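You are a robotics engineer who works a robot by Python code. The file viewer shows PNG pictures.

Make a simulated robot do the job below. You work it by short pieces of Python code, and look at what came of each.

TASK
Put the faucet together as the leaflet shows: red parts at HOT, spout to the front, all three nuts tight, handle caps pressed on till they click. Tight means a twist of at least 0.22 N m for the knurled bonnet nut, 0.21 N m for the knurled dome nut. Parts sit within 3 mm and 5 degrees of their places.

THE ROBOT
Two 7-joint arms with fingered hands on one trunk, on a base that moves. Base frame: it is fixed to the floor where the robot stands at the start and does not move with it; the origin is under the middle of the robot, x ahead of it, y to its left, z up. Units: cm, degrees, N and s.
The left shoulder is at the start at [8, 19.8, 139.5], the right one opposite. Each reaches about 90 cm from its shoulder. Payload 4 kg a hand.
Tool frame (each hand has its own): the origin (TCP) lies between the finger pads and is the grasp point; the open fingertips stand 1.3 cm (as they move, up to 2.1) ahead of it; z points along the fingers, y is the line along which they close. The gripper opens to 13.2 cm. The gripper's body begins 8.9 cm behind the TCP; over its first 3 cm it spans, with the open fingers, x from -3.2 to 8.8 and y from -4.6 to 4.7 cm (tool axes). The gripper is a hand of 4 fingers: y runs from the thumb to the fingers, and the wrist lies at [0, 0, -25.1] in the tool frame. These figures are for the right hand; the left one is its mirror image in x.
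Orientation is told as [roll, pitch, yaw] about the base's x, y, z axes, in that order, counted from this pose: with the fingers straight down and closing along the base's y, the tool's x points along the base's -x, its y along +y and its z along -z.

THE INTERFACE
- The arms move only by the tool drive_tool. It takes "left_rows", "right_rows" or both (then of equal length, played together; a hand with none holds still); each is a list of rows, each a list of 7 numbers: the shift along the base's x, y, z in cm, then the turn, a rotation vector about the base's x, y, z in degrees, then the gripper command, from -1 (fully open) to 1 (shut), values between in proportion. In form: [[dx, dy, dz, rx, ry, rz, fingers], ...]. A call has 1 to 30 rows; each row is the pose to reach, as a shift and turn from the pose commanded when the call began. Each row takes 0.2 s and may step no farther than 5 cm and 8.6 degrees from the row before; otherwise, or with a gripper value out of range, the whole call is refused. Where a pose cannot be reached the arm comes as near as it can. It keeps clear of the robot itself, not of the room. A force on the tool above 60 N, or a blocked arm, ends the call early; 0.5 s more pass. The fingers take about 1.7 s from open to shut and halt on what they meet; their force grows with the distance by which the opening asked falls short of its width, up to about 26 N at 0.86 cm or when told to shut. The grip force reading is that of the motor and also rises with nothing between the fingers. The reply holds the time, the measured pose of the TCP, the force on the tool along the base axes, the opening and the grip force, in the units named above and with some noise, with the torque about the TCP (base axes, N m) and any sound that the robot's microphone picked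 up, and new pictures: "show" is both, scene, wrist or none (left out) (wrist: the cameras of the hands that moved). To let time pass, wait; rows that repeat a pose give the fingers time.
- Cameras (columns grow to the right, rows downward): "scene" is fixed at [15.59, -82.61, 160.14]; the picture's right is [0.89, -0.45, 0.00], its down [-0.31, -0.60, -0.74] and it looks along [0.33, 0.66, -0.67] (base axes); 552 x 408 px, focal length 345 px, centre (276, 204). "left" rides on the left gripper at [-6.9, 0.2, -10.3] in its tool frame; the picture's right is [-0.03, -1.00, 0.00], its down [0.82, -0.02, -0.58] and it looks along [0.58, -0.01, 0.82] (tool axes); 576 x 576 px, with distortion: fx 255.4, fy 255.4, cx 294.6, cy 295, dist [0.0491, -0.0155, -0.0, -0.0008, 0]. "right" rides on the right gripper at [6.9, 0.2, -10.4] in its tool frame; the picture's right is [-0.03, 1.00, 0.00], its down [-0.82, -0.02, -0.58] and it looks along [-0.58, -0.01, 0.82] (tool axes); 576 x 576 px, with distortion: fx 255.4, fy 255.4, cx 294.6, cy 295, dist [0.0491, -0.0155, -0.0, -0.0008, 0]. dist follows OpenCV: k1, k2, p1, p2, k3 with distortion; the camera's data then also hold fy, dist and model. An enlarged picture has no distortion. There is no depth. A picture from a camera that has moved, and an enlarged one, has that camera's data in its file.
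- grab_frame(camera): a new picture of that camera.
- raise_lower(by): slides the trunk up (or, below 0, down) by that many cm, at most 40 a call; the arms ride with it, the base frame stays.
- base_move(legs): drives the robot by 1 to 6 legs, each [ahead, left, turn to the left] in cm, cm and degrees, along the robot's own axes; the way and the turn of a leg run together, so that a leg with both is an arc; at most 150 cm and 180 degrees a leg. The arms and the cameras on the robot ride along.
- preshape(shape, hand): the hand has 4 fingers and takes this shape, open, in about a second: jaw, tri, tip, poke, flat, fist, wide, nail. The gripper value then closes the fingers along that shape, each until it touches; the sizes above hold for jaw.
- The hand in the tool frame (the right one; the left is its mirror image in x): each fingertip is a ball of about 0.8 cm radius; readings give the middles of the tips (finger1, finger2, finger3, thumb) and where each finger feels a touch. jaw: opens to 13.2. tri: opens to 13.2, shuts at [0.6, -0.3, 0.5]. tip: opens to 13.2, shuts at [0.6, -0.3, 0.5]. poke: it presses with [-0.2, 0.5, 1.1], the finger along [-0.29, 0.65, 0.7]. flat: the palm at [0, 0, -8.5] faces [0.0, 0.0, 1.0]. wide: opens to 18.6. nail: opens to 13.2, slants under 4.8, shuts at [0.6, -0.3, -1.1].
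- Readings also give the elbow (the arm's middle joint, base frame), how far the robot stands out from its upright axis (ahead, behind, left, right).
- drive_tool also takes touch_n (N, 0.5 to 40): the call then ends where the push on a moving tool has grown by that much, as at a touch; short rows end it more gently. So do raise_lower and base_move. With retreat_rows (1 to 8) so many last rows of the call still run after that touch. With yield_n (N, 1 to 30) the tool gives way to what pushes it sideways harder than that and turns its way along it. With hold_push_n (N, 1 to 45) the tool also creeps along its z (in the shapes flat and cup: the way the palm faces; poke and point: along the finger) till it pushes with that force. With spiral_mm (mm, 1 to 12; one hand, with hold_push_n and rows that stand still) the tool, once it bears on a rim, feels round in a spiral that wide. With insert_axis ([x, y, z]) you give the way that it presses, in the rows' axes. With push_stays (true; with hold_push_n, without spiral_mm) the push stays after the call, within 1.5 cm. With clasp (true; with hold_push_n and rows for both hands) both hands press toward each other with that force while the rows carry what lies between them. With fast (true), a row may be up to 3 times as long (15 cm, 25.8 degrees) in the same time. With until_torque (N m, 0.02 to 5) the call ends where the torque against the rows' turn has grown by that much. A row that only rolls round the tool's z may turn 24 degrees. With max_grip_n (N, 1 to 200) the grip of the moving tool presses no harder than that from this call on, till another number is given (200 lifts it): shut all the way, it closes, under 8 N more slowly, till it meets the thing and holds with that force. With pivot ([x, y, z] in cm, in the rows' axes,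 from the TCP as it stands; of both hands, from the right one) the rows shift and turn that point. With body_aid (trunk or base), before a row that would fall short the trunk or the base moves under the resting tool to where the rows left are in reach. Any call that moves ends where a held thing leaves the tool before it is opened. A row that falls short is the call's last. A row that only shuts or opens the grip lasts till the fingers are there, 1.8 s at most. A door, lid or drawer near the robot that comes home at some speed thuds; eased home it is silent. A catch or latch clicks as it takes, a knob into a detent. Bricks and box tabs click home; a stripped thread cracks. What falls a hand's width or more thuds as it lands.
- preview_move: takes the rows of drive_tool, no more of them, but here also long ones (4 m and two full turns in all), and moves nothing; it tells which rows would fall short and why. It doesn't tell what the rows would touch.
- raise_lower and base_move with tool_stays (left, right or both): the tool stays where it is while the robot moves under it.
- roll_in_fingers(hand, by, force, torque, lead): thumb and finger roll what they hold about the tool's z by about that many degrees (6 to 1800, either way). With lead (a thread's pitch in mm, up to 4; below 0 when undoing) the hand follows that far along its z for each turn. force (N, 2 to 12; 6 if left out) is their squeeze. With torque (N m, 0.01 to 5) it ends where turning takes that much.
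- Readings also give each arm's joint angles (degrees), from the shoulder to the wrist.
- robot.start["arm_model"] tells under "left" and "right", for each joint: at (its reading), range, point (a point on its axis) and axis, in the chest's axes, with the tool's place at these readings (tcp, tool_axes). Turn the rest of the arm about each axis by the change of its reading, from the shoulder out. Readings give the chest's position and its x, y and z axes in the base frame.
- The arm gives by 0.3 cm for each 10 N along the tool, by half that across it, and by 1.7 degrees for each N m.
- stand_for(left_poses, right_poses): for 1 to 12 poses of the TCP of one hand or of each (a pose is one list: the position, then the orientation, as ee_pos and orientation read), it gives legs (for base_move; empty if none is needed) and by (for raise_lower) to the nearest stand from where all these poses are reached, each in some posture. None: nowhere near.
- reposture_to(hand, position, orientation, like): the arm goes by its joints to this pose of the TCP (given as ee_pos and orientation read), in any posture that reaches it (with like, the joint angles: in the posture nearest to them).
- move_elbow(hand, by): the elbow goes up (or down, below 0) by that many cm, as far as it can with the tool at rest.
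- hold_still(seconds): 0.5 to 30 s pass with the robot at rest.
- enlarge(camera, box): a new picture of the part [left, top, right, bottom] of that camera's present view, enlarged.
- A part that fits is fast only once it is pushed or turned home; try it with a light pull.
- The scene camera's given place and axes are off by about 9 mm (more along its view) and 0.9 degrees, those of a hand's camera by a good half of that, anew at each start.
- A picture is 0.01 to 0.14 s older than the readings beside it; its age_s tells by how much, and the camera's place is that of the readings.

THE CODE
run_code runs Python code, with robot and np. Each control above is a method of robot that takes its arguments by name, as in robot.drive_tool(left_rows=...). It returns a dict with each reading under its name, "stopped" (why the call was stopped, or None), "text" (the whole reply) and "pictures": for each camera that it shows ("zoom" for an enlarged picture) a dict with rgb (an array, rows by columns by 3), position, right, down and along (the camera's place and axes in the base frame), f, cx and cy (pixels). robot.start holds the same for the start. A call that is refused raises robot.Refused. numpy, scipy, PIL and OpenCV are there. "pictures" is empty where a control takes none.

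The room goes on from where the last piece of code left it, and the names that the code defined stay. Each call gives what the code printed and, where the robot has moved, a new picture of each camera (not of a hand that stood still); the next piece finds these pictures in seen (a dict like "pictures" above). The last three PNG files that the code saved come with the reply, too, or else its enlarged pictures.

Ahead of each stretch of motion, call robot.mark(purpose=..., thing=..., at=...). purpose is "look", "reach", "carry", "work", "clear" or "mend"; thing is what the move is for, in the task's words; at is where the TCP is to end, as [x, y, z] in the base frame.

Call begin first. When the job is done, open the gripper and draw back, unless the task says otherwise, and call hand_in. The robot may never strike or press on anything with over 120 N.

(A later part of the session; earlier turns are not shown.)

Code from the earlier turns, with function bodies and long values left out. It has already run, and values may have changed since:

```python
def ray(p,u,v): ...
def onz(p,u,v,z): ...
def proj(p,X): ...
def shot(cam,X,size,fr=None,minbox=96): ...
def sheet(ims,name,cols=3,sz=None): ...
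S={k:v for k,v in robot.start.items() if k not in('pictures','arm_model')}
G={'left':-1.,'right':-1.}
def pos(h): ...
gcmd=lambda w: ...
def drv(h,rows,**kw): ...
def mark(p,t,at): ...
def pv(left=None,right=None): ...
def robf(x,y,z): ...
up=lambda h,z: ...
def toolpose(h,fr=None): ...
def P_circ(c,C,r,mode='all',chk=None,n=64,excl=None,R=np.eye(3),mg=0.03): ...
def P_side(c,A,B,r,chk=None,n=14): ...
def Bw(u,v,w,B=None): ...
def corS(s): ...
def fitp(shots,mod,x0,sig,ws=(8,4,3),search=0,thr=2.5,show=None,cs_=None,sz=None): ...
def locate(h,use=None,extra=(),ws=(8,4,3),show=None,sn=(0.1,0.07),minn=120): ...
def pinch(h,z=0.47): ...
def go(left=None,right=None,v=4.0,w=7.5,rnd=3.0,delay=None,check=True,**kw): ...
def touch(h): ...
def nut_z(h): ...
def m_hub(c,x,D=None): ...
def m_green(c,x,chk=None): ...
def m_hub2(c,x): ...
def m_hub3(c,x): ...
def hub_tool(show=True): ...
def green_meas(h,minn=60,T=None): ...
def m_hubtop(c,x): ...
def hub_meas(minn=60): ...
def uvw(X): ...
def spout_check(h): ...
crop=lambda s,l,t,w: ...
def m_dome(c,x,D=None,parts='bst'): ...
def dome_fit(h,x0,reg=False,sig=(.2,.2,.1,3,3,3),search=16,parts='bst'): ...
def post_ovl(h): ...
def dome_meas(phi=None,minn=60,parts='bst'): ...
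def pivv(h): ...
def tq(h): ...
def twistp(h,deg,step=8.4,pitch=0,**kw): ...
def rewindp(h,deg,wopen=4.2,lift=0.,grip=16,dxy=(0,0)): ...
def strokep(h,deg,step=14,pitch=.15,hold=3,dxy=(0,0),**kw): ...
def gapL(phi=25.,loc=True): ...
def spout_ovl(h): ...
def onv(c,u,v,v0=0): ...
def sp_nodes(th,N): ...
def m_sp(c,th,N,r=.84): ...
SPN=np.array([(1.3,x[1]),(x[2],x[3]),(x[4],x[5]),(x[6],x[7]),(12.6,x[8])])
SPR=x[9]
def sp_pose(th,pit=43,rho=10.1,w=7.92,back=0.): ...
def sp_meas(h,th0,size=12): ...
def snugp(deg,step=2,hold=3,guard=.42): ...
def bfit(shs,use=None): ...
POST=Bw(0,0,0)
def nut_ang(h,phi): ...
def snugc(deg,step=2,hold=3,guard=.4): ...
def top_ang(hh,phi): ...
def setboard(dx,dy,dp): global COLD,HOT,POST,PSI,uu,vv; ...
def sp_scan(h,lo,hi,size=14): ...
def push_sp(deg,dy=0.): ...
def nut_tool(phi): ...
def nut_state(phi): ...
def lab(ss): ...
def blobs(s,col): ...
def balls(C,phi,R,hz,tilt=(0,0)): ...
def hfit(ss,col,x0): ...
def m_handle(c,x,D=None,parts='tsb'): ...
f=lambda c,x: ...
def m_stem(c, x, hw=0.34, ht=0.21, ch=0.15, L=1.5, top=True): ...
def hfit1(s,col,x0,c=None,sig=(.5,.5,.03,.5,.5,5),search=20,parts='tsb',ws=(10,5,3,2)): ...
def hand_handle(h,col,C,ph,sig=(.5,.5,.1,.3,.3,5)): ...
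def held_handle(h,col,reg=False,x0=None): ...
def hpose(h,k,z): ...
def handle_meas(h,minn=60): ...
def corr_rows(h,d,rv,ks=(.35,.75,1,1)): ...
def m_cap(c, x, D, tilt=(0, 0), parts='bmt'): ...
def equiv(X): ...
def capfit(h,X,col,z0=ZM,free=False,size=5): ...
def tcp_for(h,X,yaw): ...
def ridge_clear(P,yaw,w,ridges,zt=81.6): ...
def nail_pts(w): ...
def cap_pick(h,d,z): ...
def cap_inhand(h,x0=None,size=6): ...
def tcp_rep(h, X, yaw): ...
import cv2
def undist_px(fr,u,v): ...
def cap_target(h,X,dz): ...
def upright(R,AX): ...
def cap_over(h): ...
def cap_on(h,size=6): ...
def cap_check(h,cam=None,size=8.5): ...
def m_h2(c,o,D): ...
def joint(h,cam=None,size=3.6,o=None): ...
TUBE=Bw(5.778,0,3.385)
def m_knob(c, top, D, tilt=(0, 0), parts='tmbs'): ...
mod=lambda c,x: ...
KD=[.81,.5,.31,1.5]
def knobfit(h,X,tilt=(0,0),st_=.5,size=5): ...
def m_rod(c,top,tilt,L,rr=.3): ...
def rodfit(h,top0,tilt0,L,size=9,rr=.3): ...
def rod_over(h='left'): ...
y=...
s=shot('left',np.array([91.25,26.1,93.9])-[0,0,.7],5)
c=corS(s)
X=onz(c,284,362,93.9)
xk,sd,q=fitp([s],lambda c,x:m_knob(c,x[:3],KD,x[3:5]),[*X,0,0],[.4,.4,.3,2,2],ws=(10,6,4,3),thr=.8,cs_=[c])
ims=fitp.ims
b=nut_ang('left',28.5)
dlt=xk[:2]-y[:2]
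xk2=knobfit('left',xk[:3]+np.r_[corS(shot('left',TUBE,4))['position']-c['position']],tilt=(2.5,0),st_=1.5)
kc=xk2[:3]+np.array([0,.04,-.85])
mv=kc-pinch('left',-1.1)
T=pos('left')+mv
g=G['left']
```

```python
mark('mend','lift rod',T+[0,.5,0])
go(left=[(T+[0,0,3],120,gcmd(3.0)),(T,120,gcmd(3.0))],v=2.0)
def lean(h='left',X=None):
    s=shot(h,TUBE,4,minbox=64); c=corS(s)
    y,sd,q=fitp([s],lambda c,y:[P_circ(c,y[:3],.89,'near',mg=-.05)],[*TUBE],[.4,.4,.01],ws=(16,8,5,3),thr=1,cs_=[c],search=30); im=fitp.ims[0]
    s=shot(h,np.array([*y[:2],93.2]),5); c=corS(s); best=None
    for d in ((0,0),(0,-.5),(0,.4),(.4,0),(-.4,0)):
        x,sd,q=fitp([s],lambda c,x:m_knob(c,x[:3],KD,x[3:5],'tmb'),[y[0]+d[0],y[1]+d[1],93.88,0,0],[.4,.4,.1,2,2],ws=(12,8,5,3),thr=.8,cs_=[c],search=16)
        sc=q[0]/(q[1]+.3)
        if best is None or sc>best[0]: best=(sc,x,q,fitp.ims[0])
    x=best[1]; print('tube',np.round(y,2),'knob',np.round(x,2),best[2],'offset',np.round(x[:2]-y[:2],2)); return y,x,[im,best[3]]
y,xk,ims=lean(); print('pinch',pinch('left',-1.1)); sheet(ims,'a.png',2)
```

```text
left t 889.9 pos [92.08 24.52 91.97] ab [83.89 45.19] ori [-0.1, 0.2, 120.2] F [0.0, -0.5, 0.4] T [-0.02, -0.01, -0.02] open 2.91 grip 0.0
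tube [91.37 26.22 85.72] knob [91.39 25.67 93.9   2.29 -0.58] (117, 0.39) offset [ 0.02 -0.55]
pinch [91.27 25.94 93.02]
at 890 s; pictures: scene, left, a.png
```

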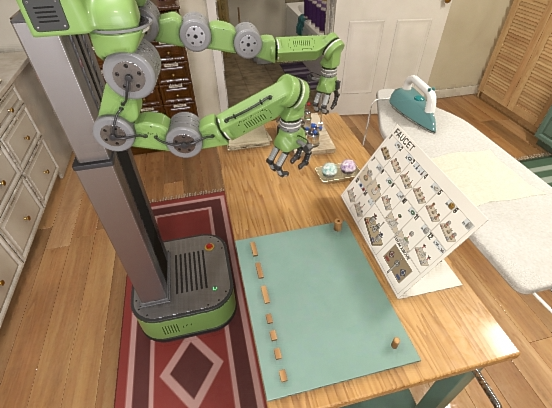

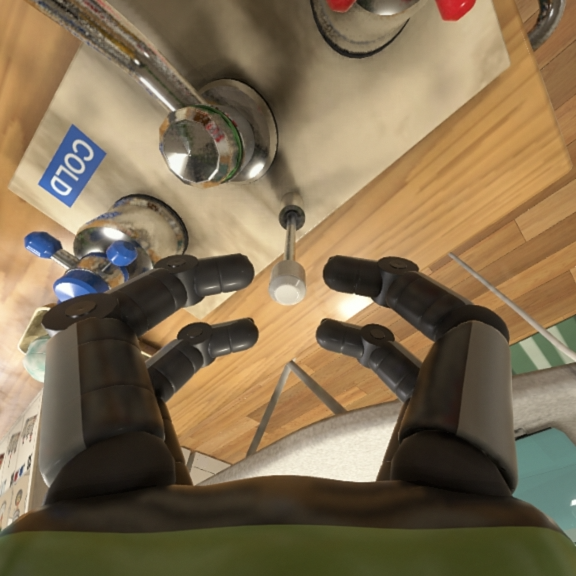

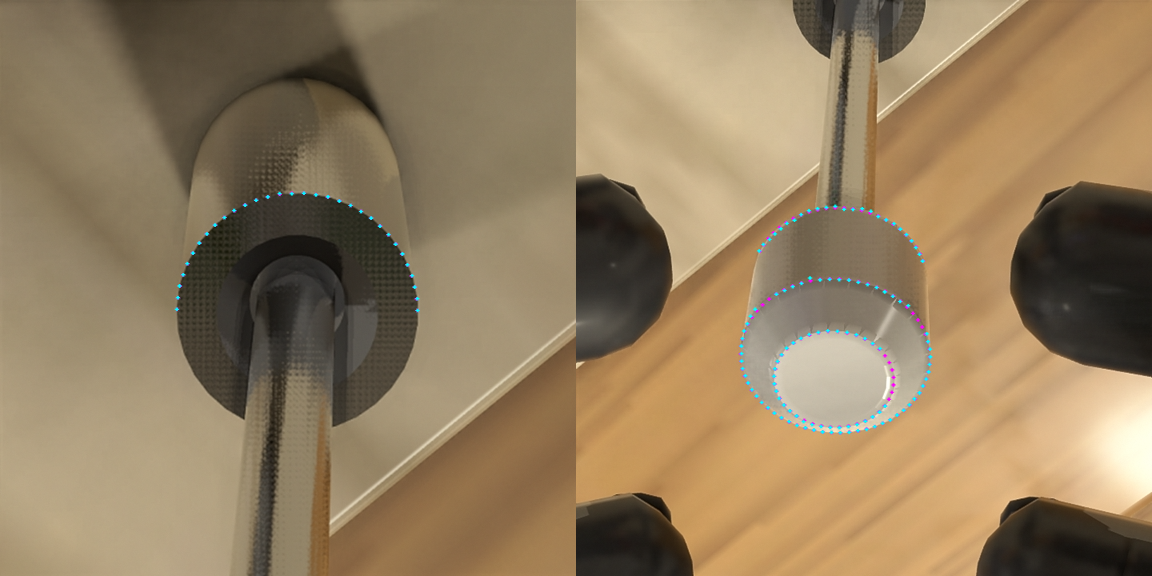

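```python
d=np.array([.07,-.14])
drv('left',[[*d,0,0,0,0,G['left']]]+[[*d,0,0,0,0,1]]*4,max_grip_n=5); touch('left'); print(S['left_fingertips'])
y,xk,ims=lean()
d=(y[:2]+[0,.04]-xk[:2])*.8
drv('left',[[*(d*f),0,0,0,0,1] for f in (.35,.7,1)]); touch('left'); print(S['left_fingertips'])
y,xk,ims=lean(); print('pinch',pinch('left',-1.1)); sheet(ims,'a.png',2)
```

```text
left t 892.7 pos [92.12 24.25 92.  ] ab [83.99 44.94] ori [-0.1, 0.2, 120.0] F [-0.2, -0.4, 0.2] T [-0.04, -0.03, -0.02] open 0.59 grip 4.6
left touch [[-1.73, 0.74, -1.08], None, None, [-1.77, -0.92, -0.95]]
[[-1.86, 1.19, -1.14], [1.79, 0.6, -1.17], [1.79, -0.61, -1.23], [-1.87, -1.49, -1.14]]
tube [91.42 26.22 85.72] knob [91.56 25.59 93.94  2.97  0.42] (107, 0.35) offset [ 0.14 -0.63]
left t 893.5 pos [92.09 24.8  91.88] ab [83.84 45.47] ori [-0.2, 0.0, 120.2] F [-0.4, -0.5, 0.0] T [0.01, -0.02, 0.05] open 0.59 grip 4.9
left touch [[-1.8, 0.61, -1.09], None, None, [-1.74, -0.84, -1.1]]
[[-1.86, 1.19, -1.14], [1.79, 0.6, -1.17], [1.79, -0.61, -1.23], [-1.87, -1.49, -1.14]]
tube [91.28 26.1  85.72] knob [91.3  25.96 93.91  0.33 -0.19] (115, 0.36) offset [ 0.02 -0.14]
pinch [91.12 26.08 92.93]
at 893 s; pictures: scene, left, a.png
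```

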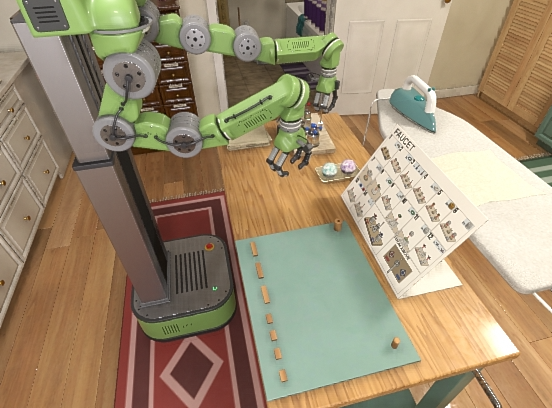

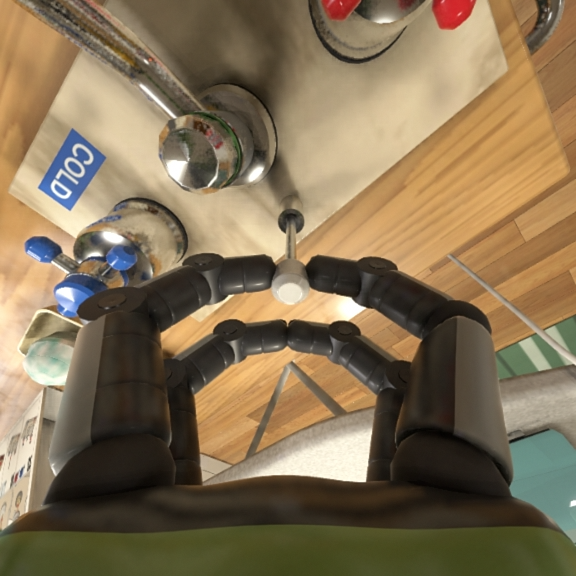

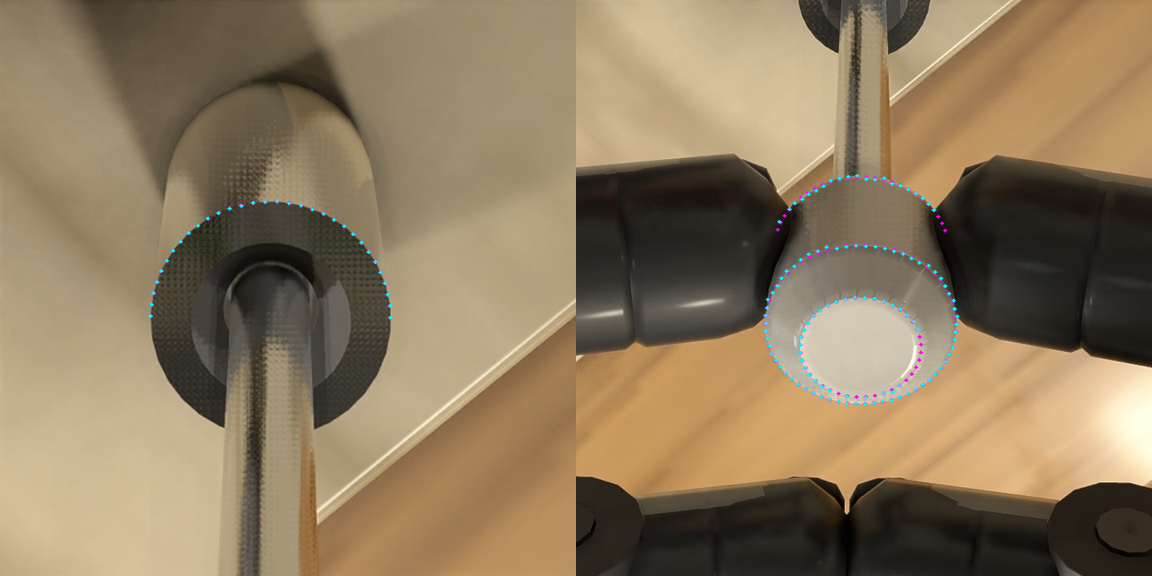

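```python
mark('clear','lift rod',pos('left')+[0,0,6])
d=[.03,.08]; g=gcmd(3.2)
drv('left',[[*d,0,0,0,0,1],[*d,0,0,0,0,g],[*d,0,0,0,0,g]]); touch('left')
y,xk,ims=lean(); sheet(ims,'a.png',2)
```

```text
left t 895.3 pos [92.04 24.85 91.89] ab [83.78 45.5 ] ori [-0.1, 0.0, 120.2] F [0.2, 0.0, -0.2] T [-0.01, -0.02, -0.02] open 3.12 grip 0.1
left touch None
tube [91.24 26.1  85.72] knob [91.56 25.52 93.87  2.63  1.09] (112, 0.47) offset [ 0.32 -0.58]
at 895 s; pictures: scene, left, a.png
```

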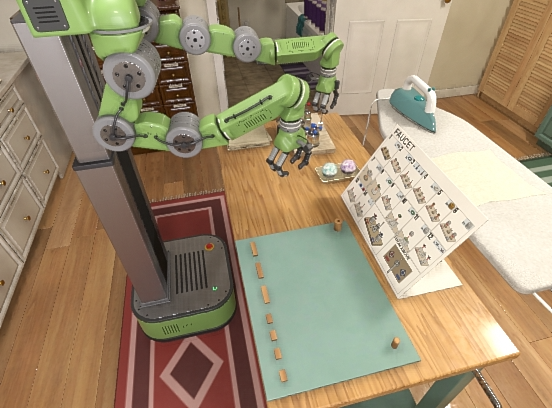

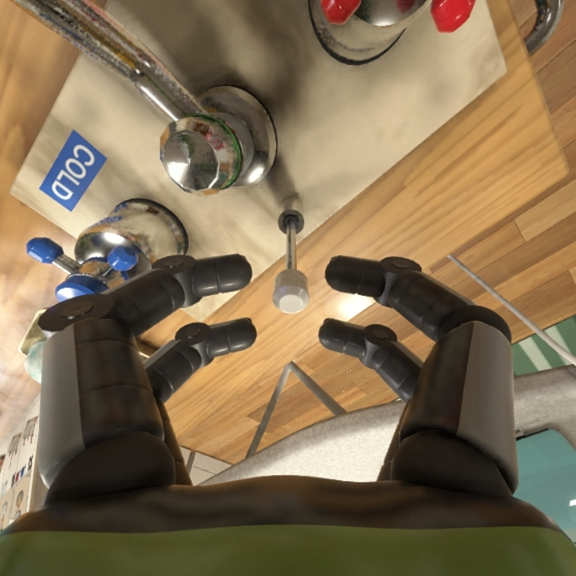

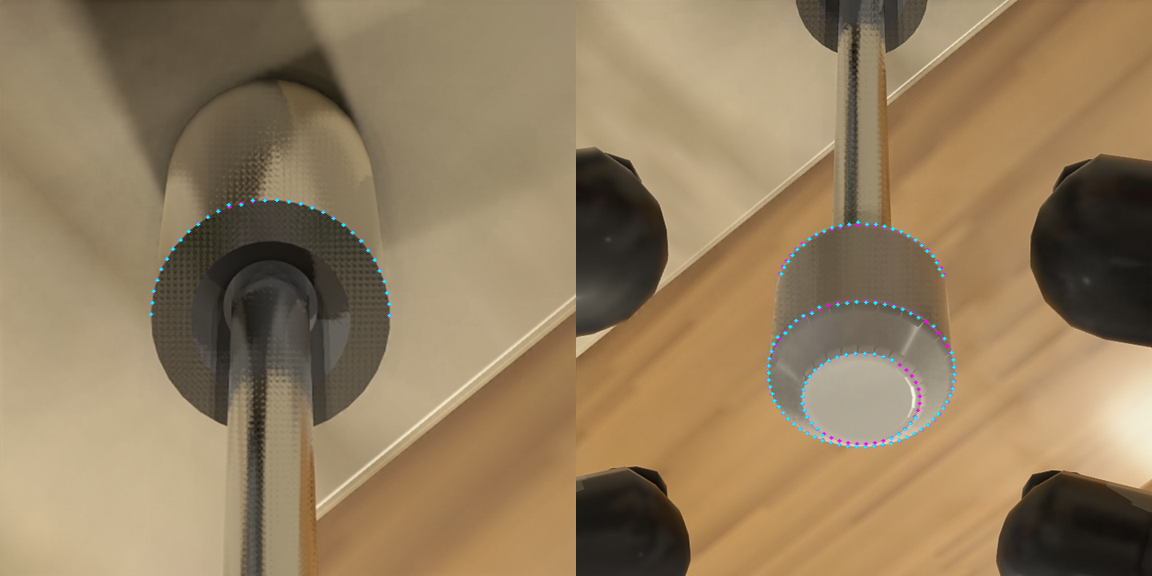

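```python
Lp=robf(56,20,101)
wl=[(up('left',97.0),120,G['left']),(up('left',100.5)+[-2,.5,0],120,G['left']+(-1-G['left'])*.2),(Lp,120,-1)]
wr=[(up('right',95.6),101.5,G['right']),(robf(46,-25,95.6),101.5,-1)]
print(pv(wl,wr)); mark('clear','faucet',Lp)
go(left=wl,right=wr,v=3.0,rnd=1.5,delay={'right':4})
Xr=np.array([91.4,26.0,90])
ims=[shot('left',Xr,12),shot('right',Xr,14),shot('scene',Bw(0,0,5),26),shot('left',Bw(-2,0,5),30)]
sheet(ims,'a.png',2,700)
```

```text
every row is in reach
left t 898.7 pos [ 77.79  32.27 101.11] ab [68.19 49.42] ori [-0.1, 0.0, 119.7] F [-0.3, -0.7, -0.1] T [0.01, -0.02, -0.02] open 13.1 grip 0.0
right t 898.7 pos [57.84 -9.34 95.56] ab [58.43  4.32] ori [-0.1, -0.3, 101.5] F [-0.3, 0.3, -0.3] T [0.02, -0.01, 0.02] open 13.2 grip 0.0
at 899 s; pictures: scene, right, left, a.png
```

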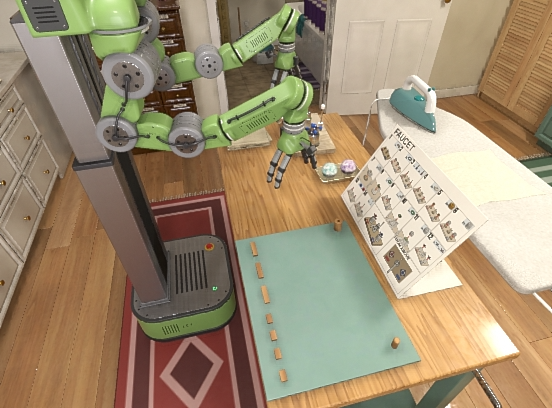

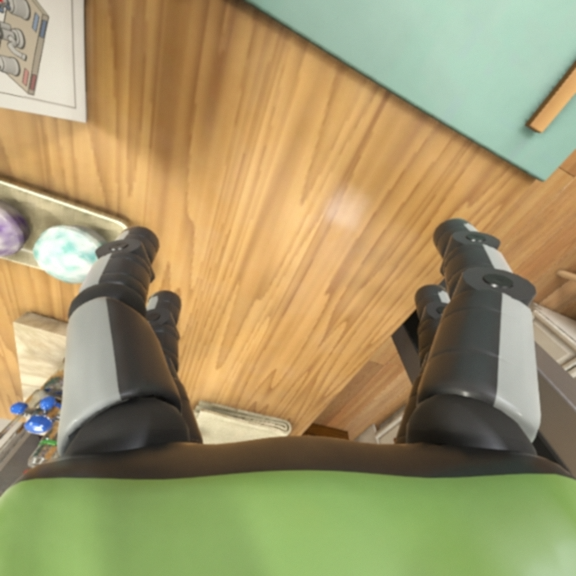

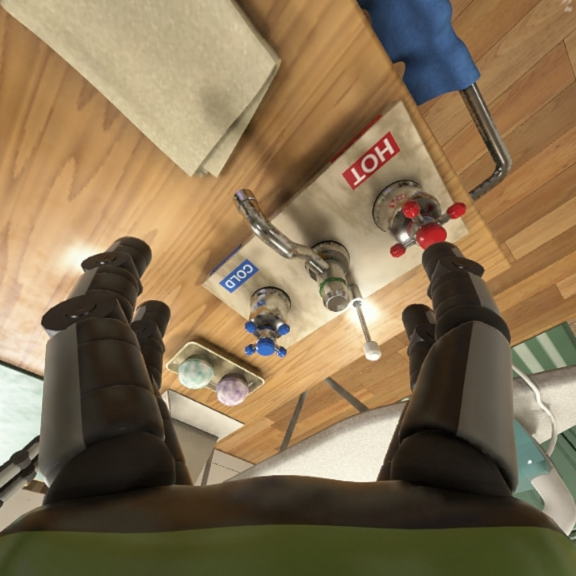

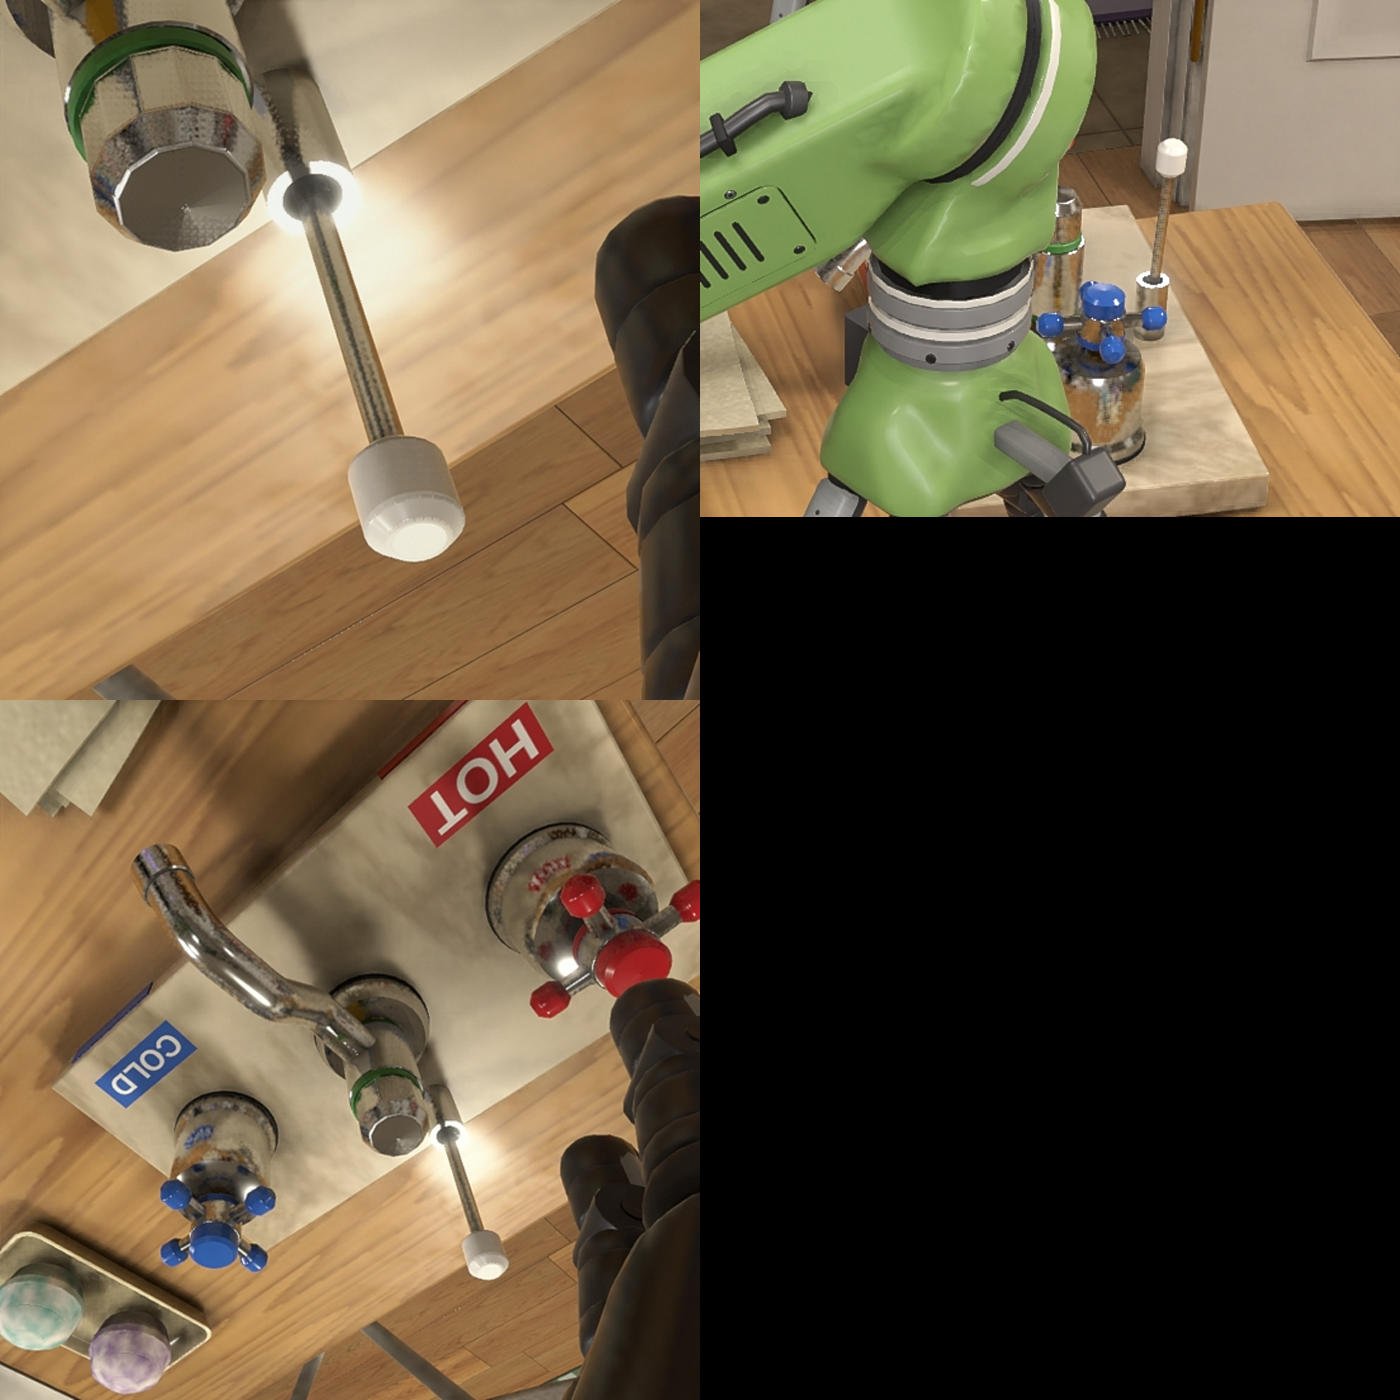

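```python
sl=shot('left',Xr,12); cl=corS(sl); sc=shot('scene',Xr,12); cS=corS(sc)
k=576/700
def plane(c,a,b):
    n=np.cross(ray(c,*a)[1],ray(c,*b)[1]); return n/np.linalg.norm(n)
n1=plane(cl,(316*k,212*k),(386*k,436*k))
# rod line in the scene picture by edge fit
xs,sd,q=fitp([sc],lambda c,x:P_side(c,np.array([x[0],26.3,86.2]),np.array([x[1],25.8,91.8]),.3,n=20),[91.1,91.3],[1,1],ws=(8,5,3),thr=1,cs_=[cS],search=10); ims=fitp.ims
n2=np.cross(np.array([xs[0],26.3,86.2])-cS['position'],np.array([xs[1],25.8,91.8])-cS['position']); n2/=np.linalg.norm(n2)
print('lean across each view',np.degrees(np.arcsin(n1[2])).round(2),np.degrees(np.arcsin(n2[2])).round(2),'view normals',n1.round(2),n2.round(2))
d=np.cross(n1,n2); d/=np.linalg.norm(d); d*=np.sign(d[2]); print('rod dir',d.round(3),np.degrees(np.arccos(d[2])).round(1))
xk,sd,q=fitp([sl],lambda c,x:m_knob(c,x[:3],KD,(2.6,1.1),'tmbs'),[*onz(cl,419*k,541*k,93.87)],[.4,.4,.05],ws=(8,5,3),thr=.8,cs_=[cl]); ims+=fitp.ims
tb=onz(cl,314*k,198*k,85.72); print('knob',xk.round(2),'tube',tb.round(2),(xk-tb).round(2))
locate('left',minn=40); sp_scan('left',-6,4); ims.append(sp_scan.im)
sheet(ims,'a.png',3,520)
```

```text
lean across each view -1.41 -2.56 view normals [-0.61 -0.79 -0.02] [ 0.8  -0.59 -0.04]
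rod dir [ 0.02 -0.05  1.  ] 2.9
knob [91.84 25.7  93.88] tube [91.4  26.35 85.72] [ 0.44 -0.65  8.16]
locate left [-0.03 -0.06  0.01 -0.01 -0.05  0.06] sd [0.03 0.04 0.01] good 247 of 284 0.22
spout angle -3.64 (43, 0.68)
at 899 s; pictures: a.png
```

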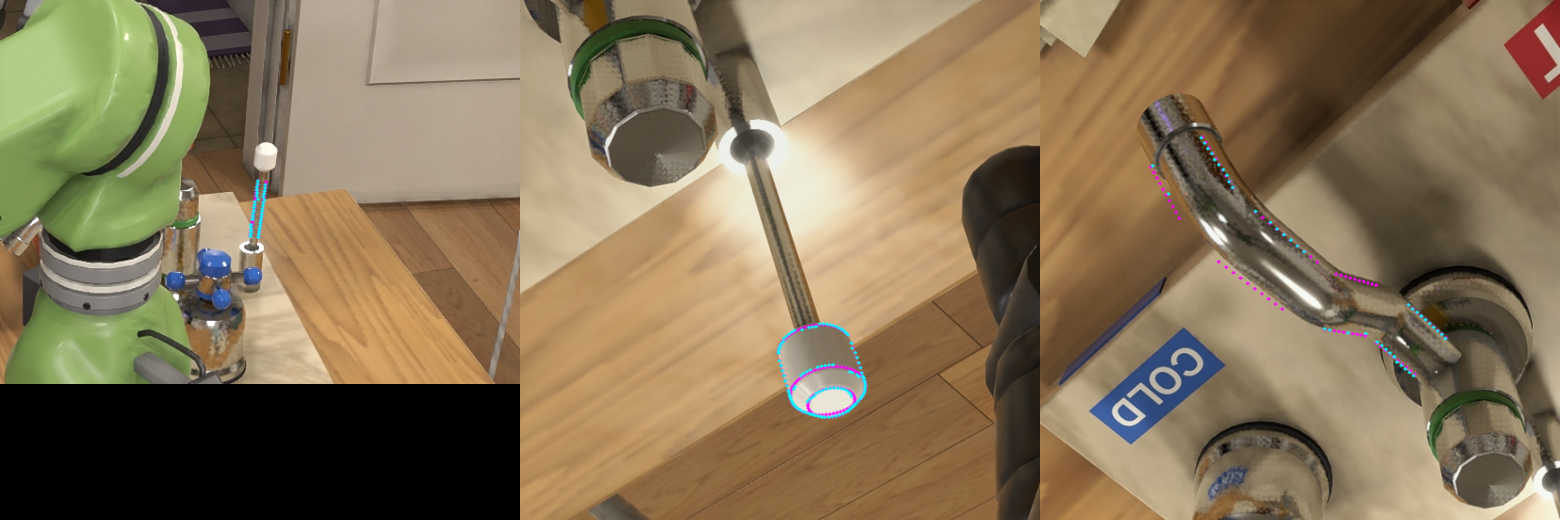

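```python
s=sp_meas.s; c=corS(s); ims=[]
for t in (-3.5,-2,-.5):
    im=s['rgb'].copy()
    for Pp in m_sp(c,t,SPN,SPR):
        for p in proj(c,Pp[0][Pp[3]]): cv2.circle(im,(int(round(p[0])),int(round(p[1]))),1,(0,255,0),-1)
    ims.append(cv2.resize(im[80:440,80:440],(520,520),interpolation=cv2.INTER_CUBIC))
sheet(ims,'a.png',3)
```

```text
at 899 s; pictures: a.png
```

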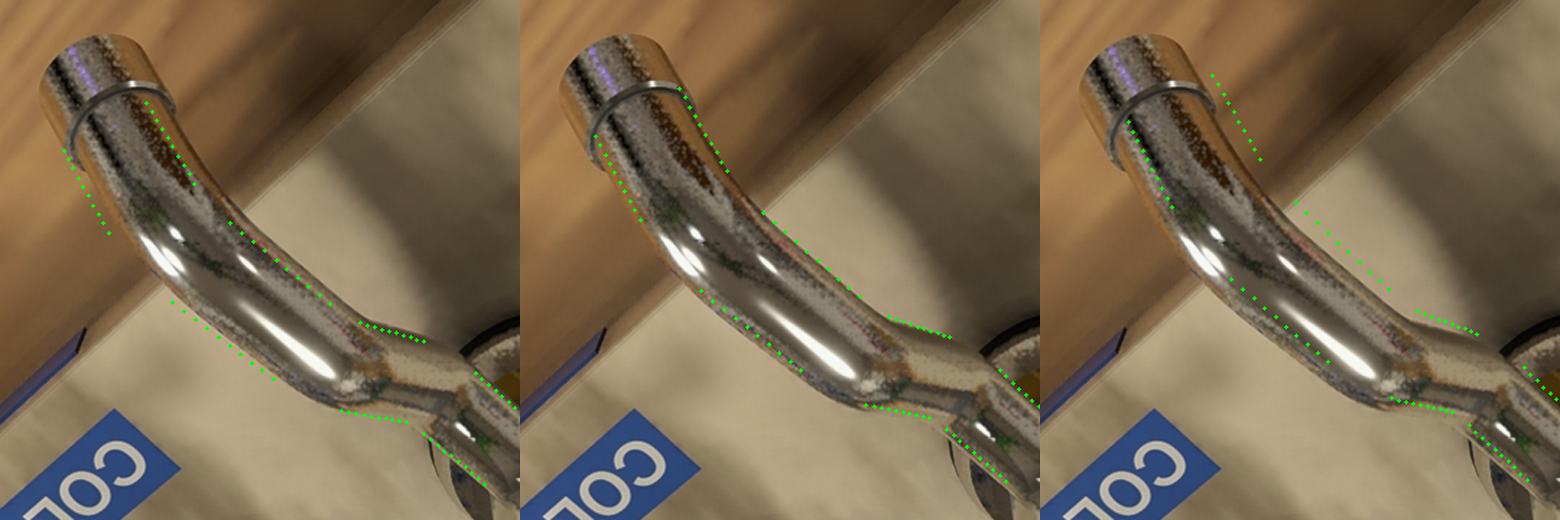

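Request:
hand_in()

```text
Handed in.
```

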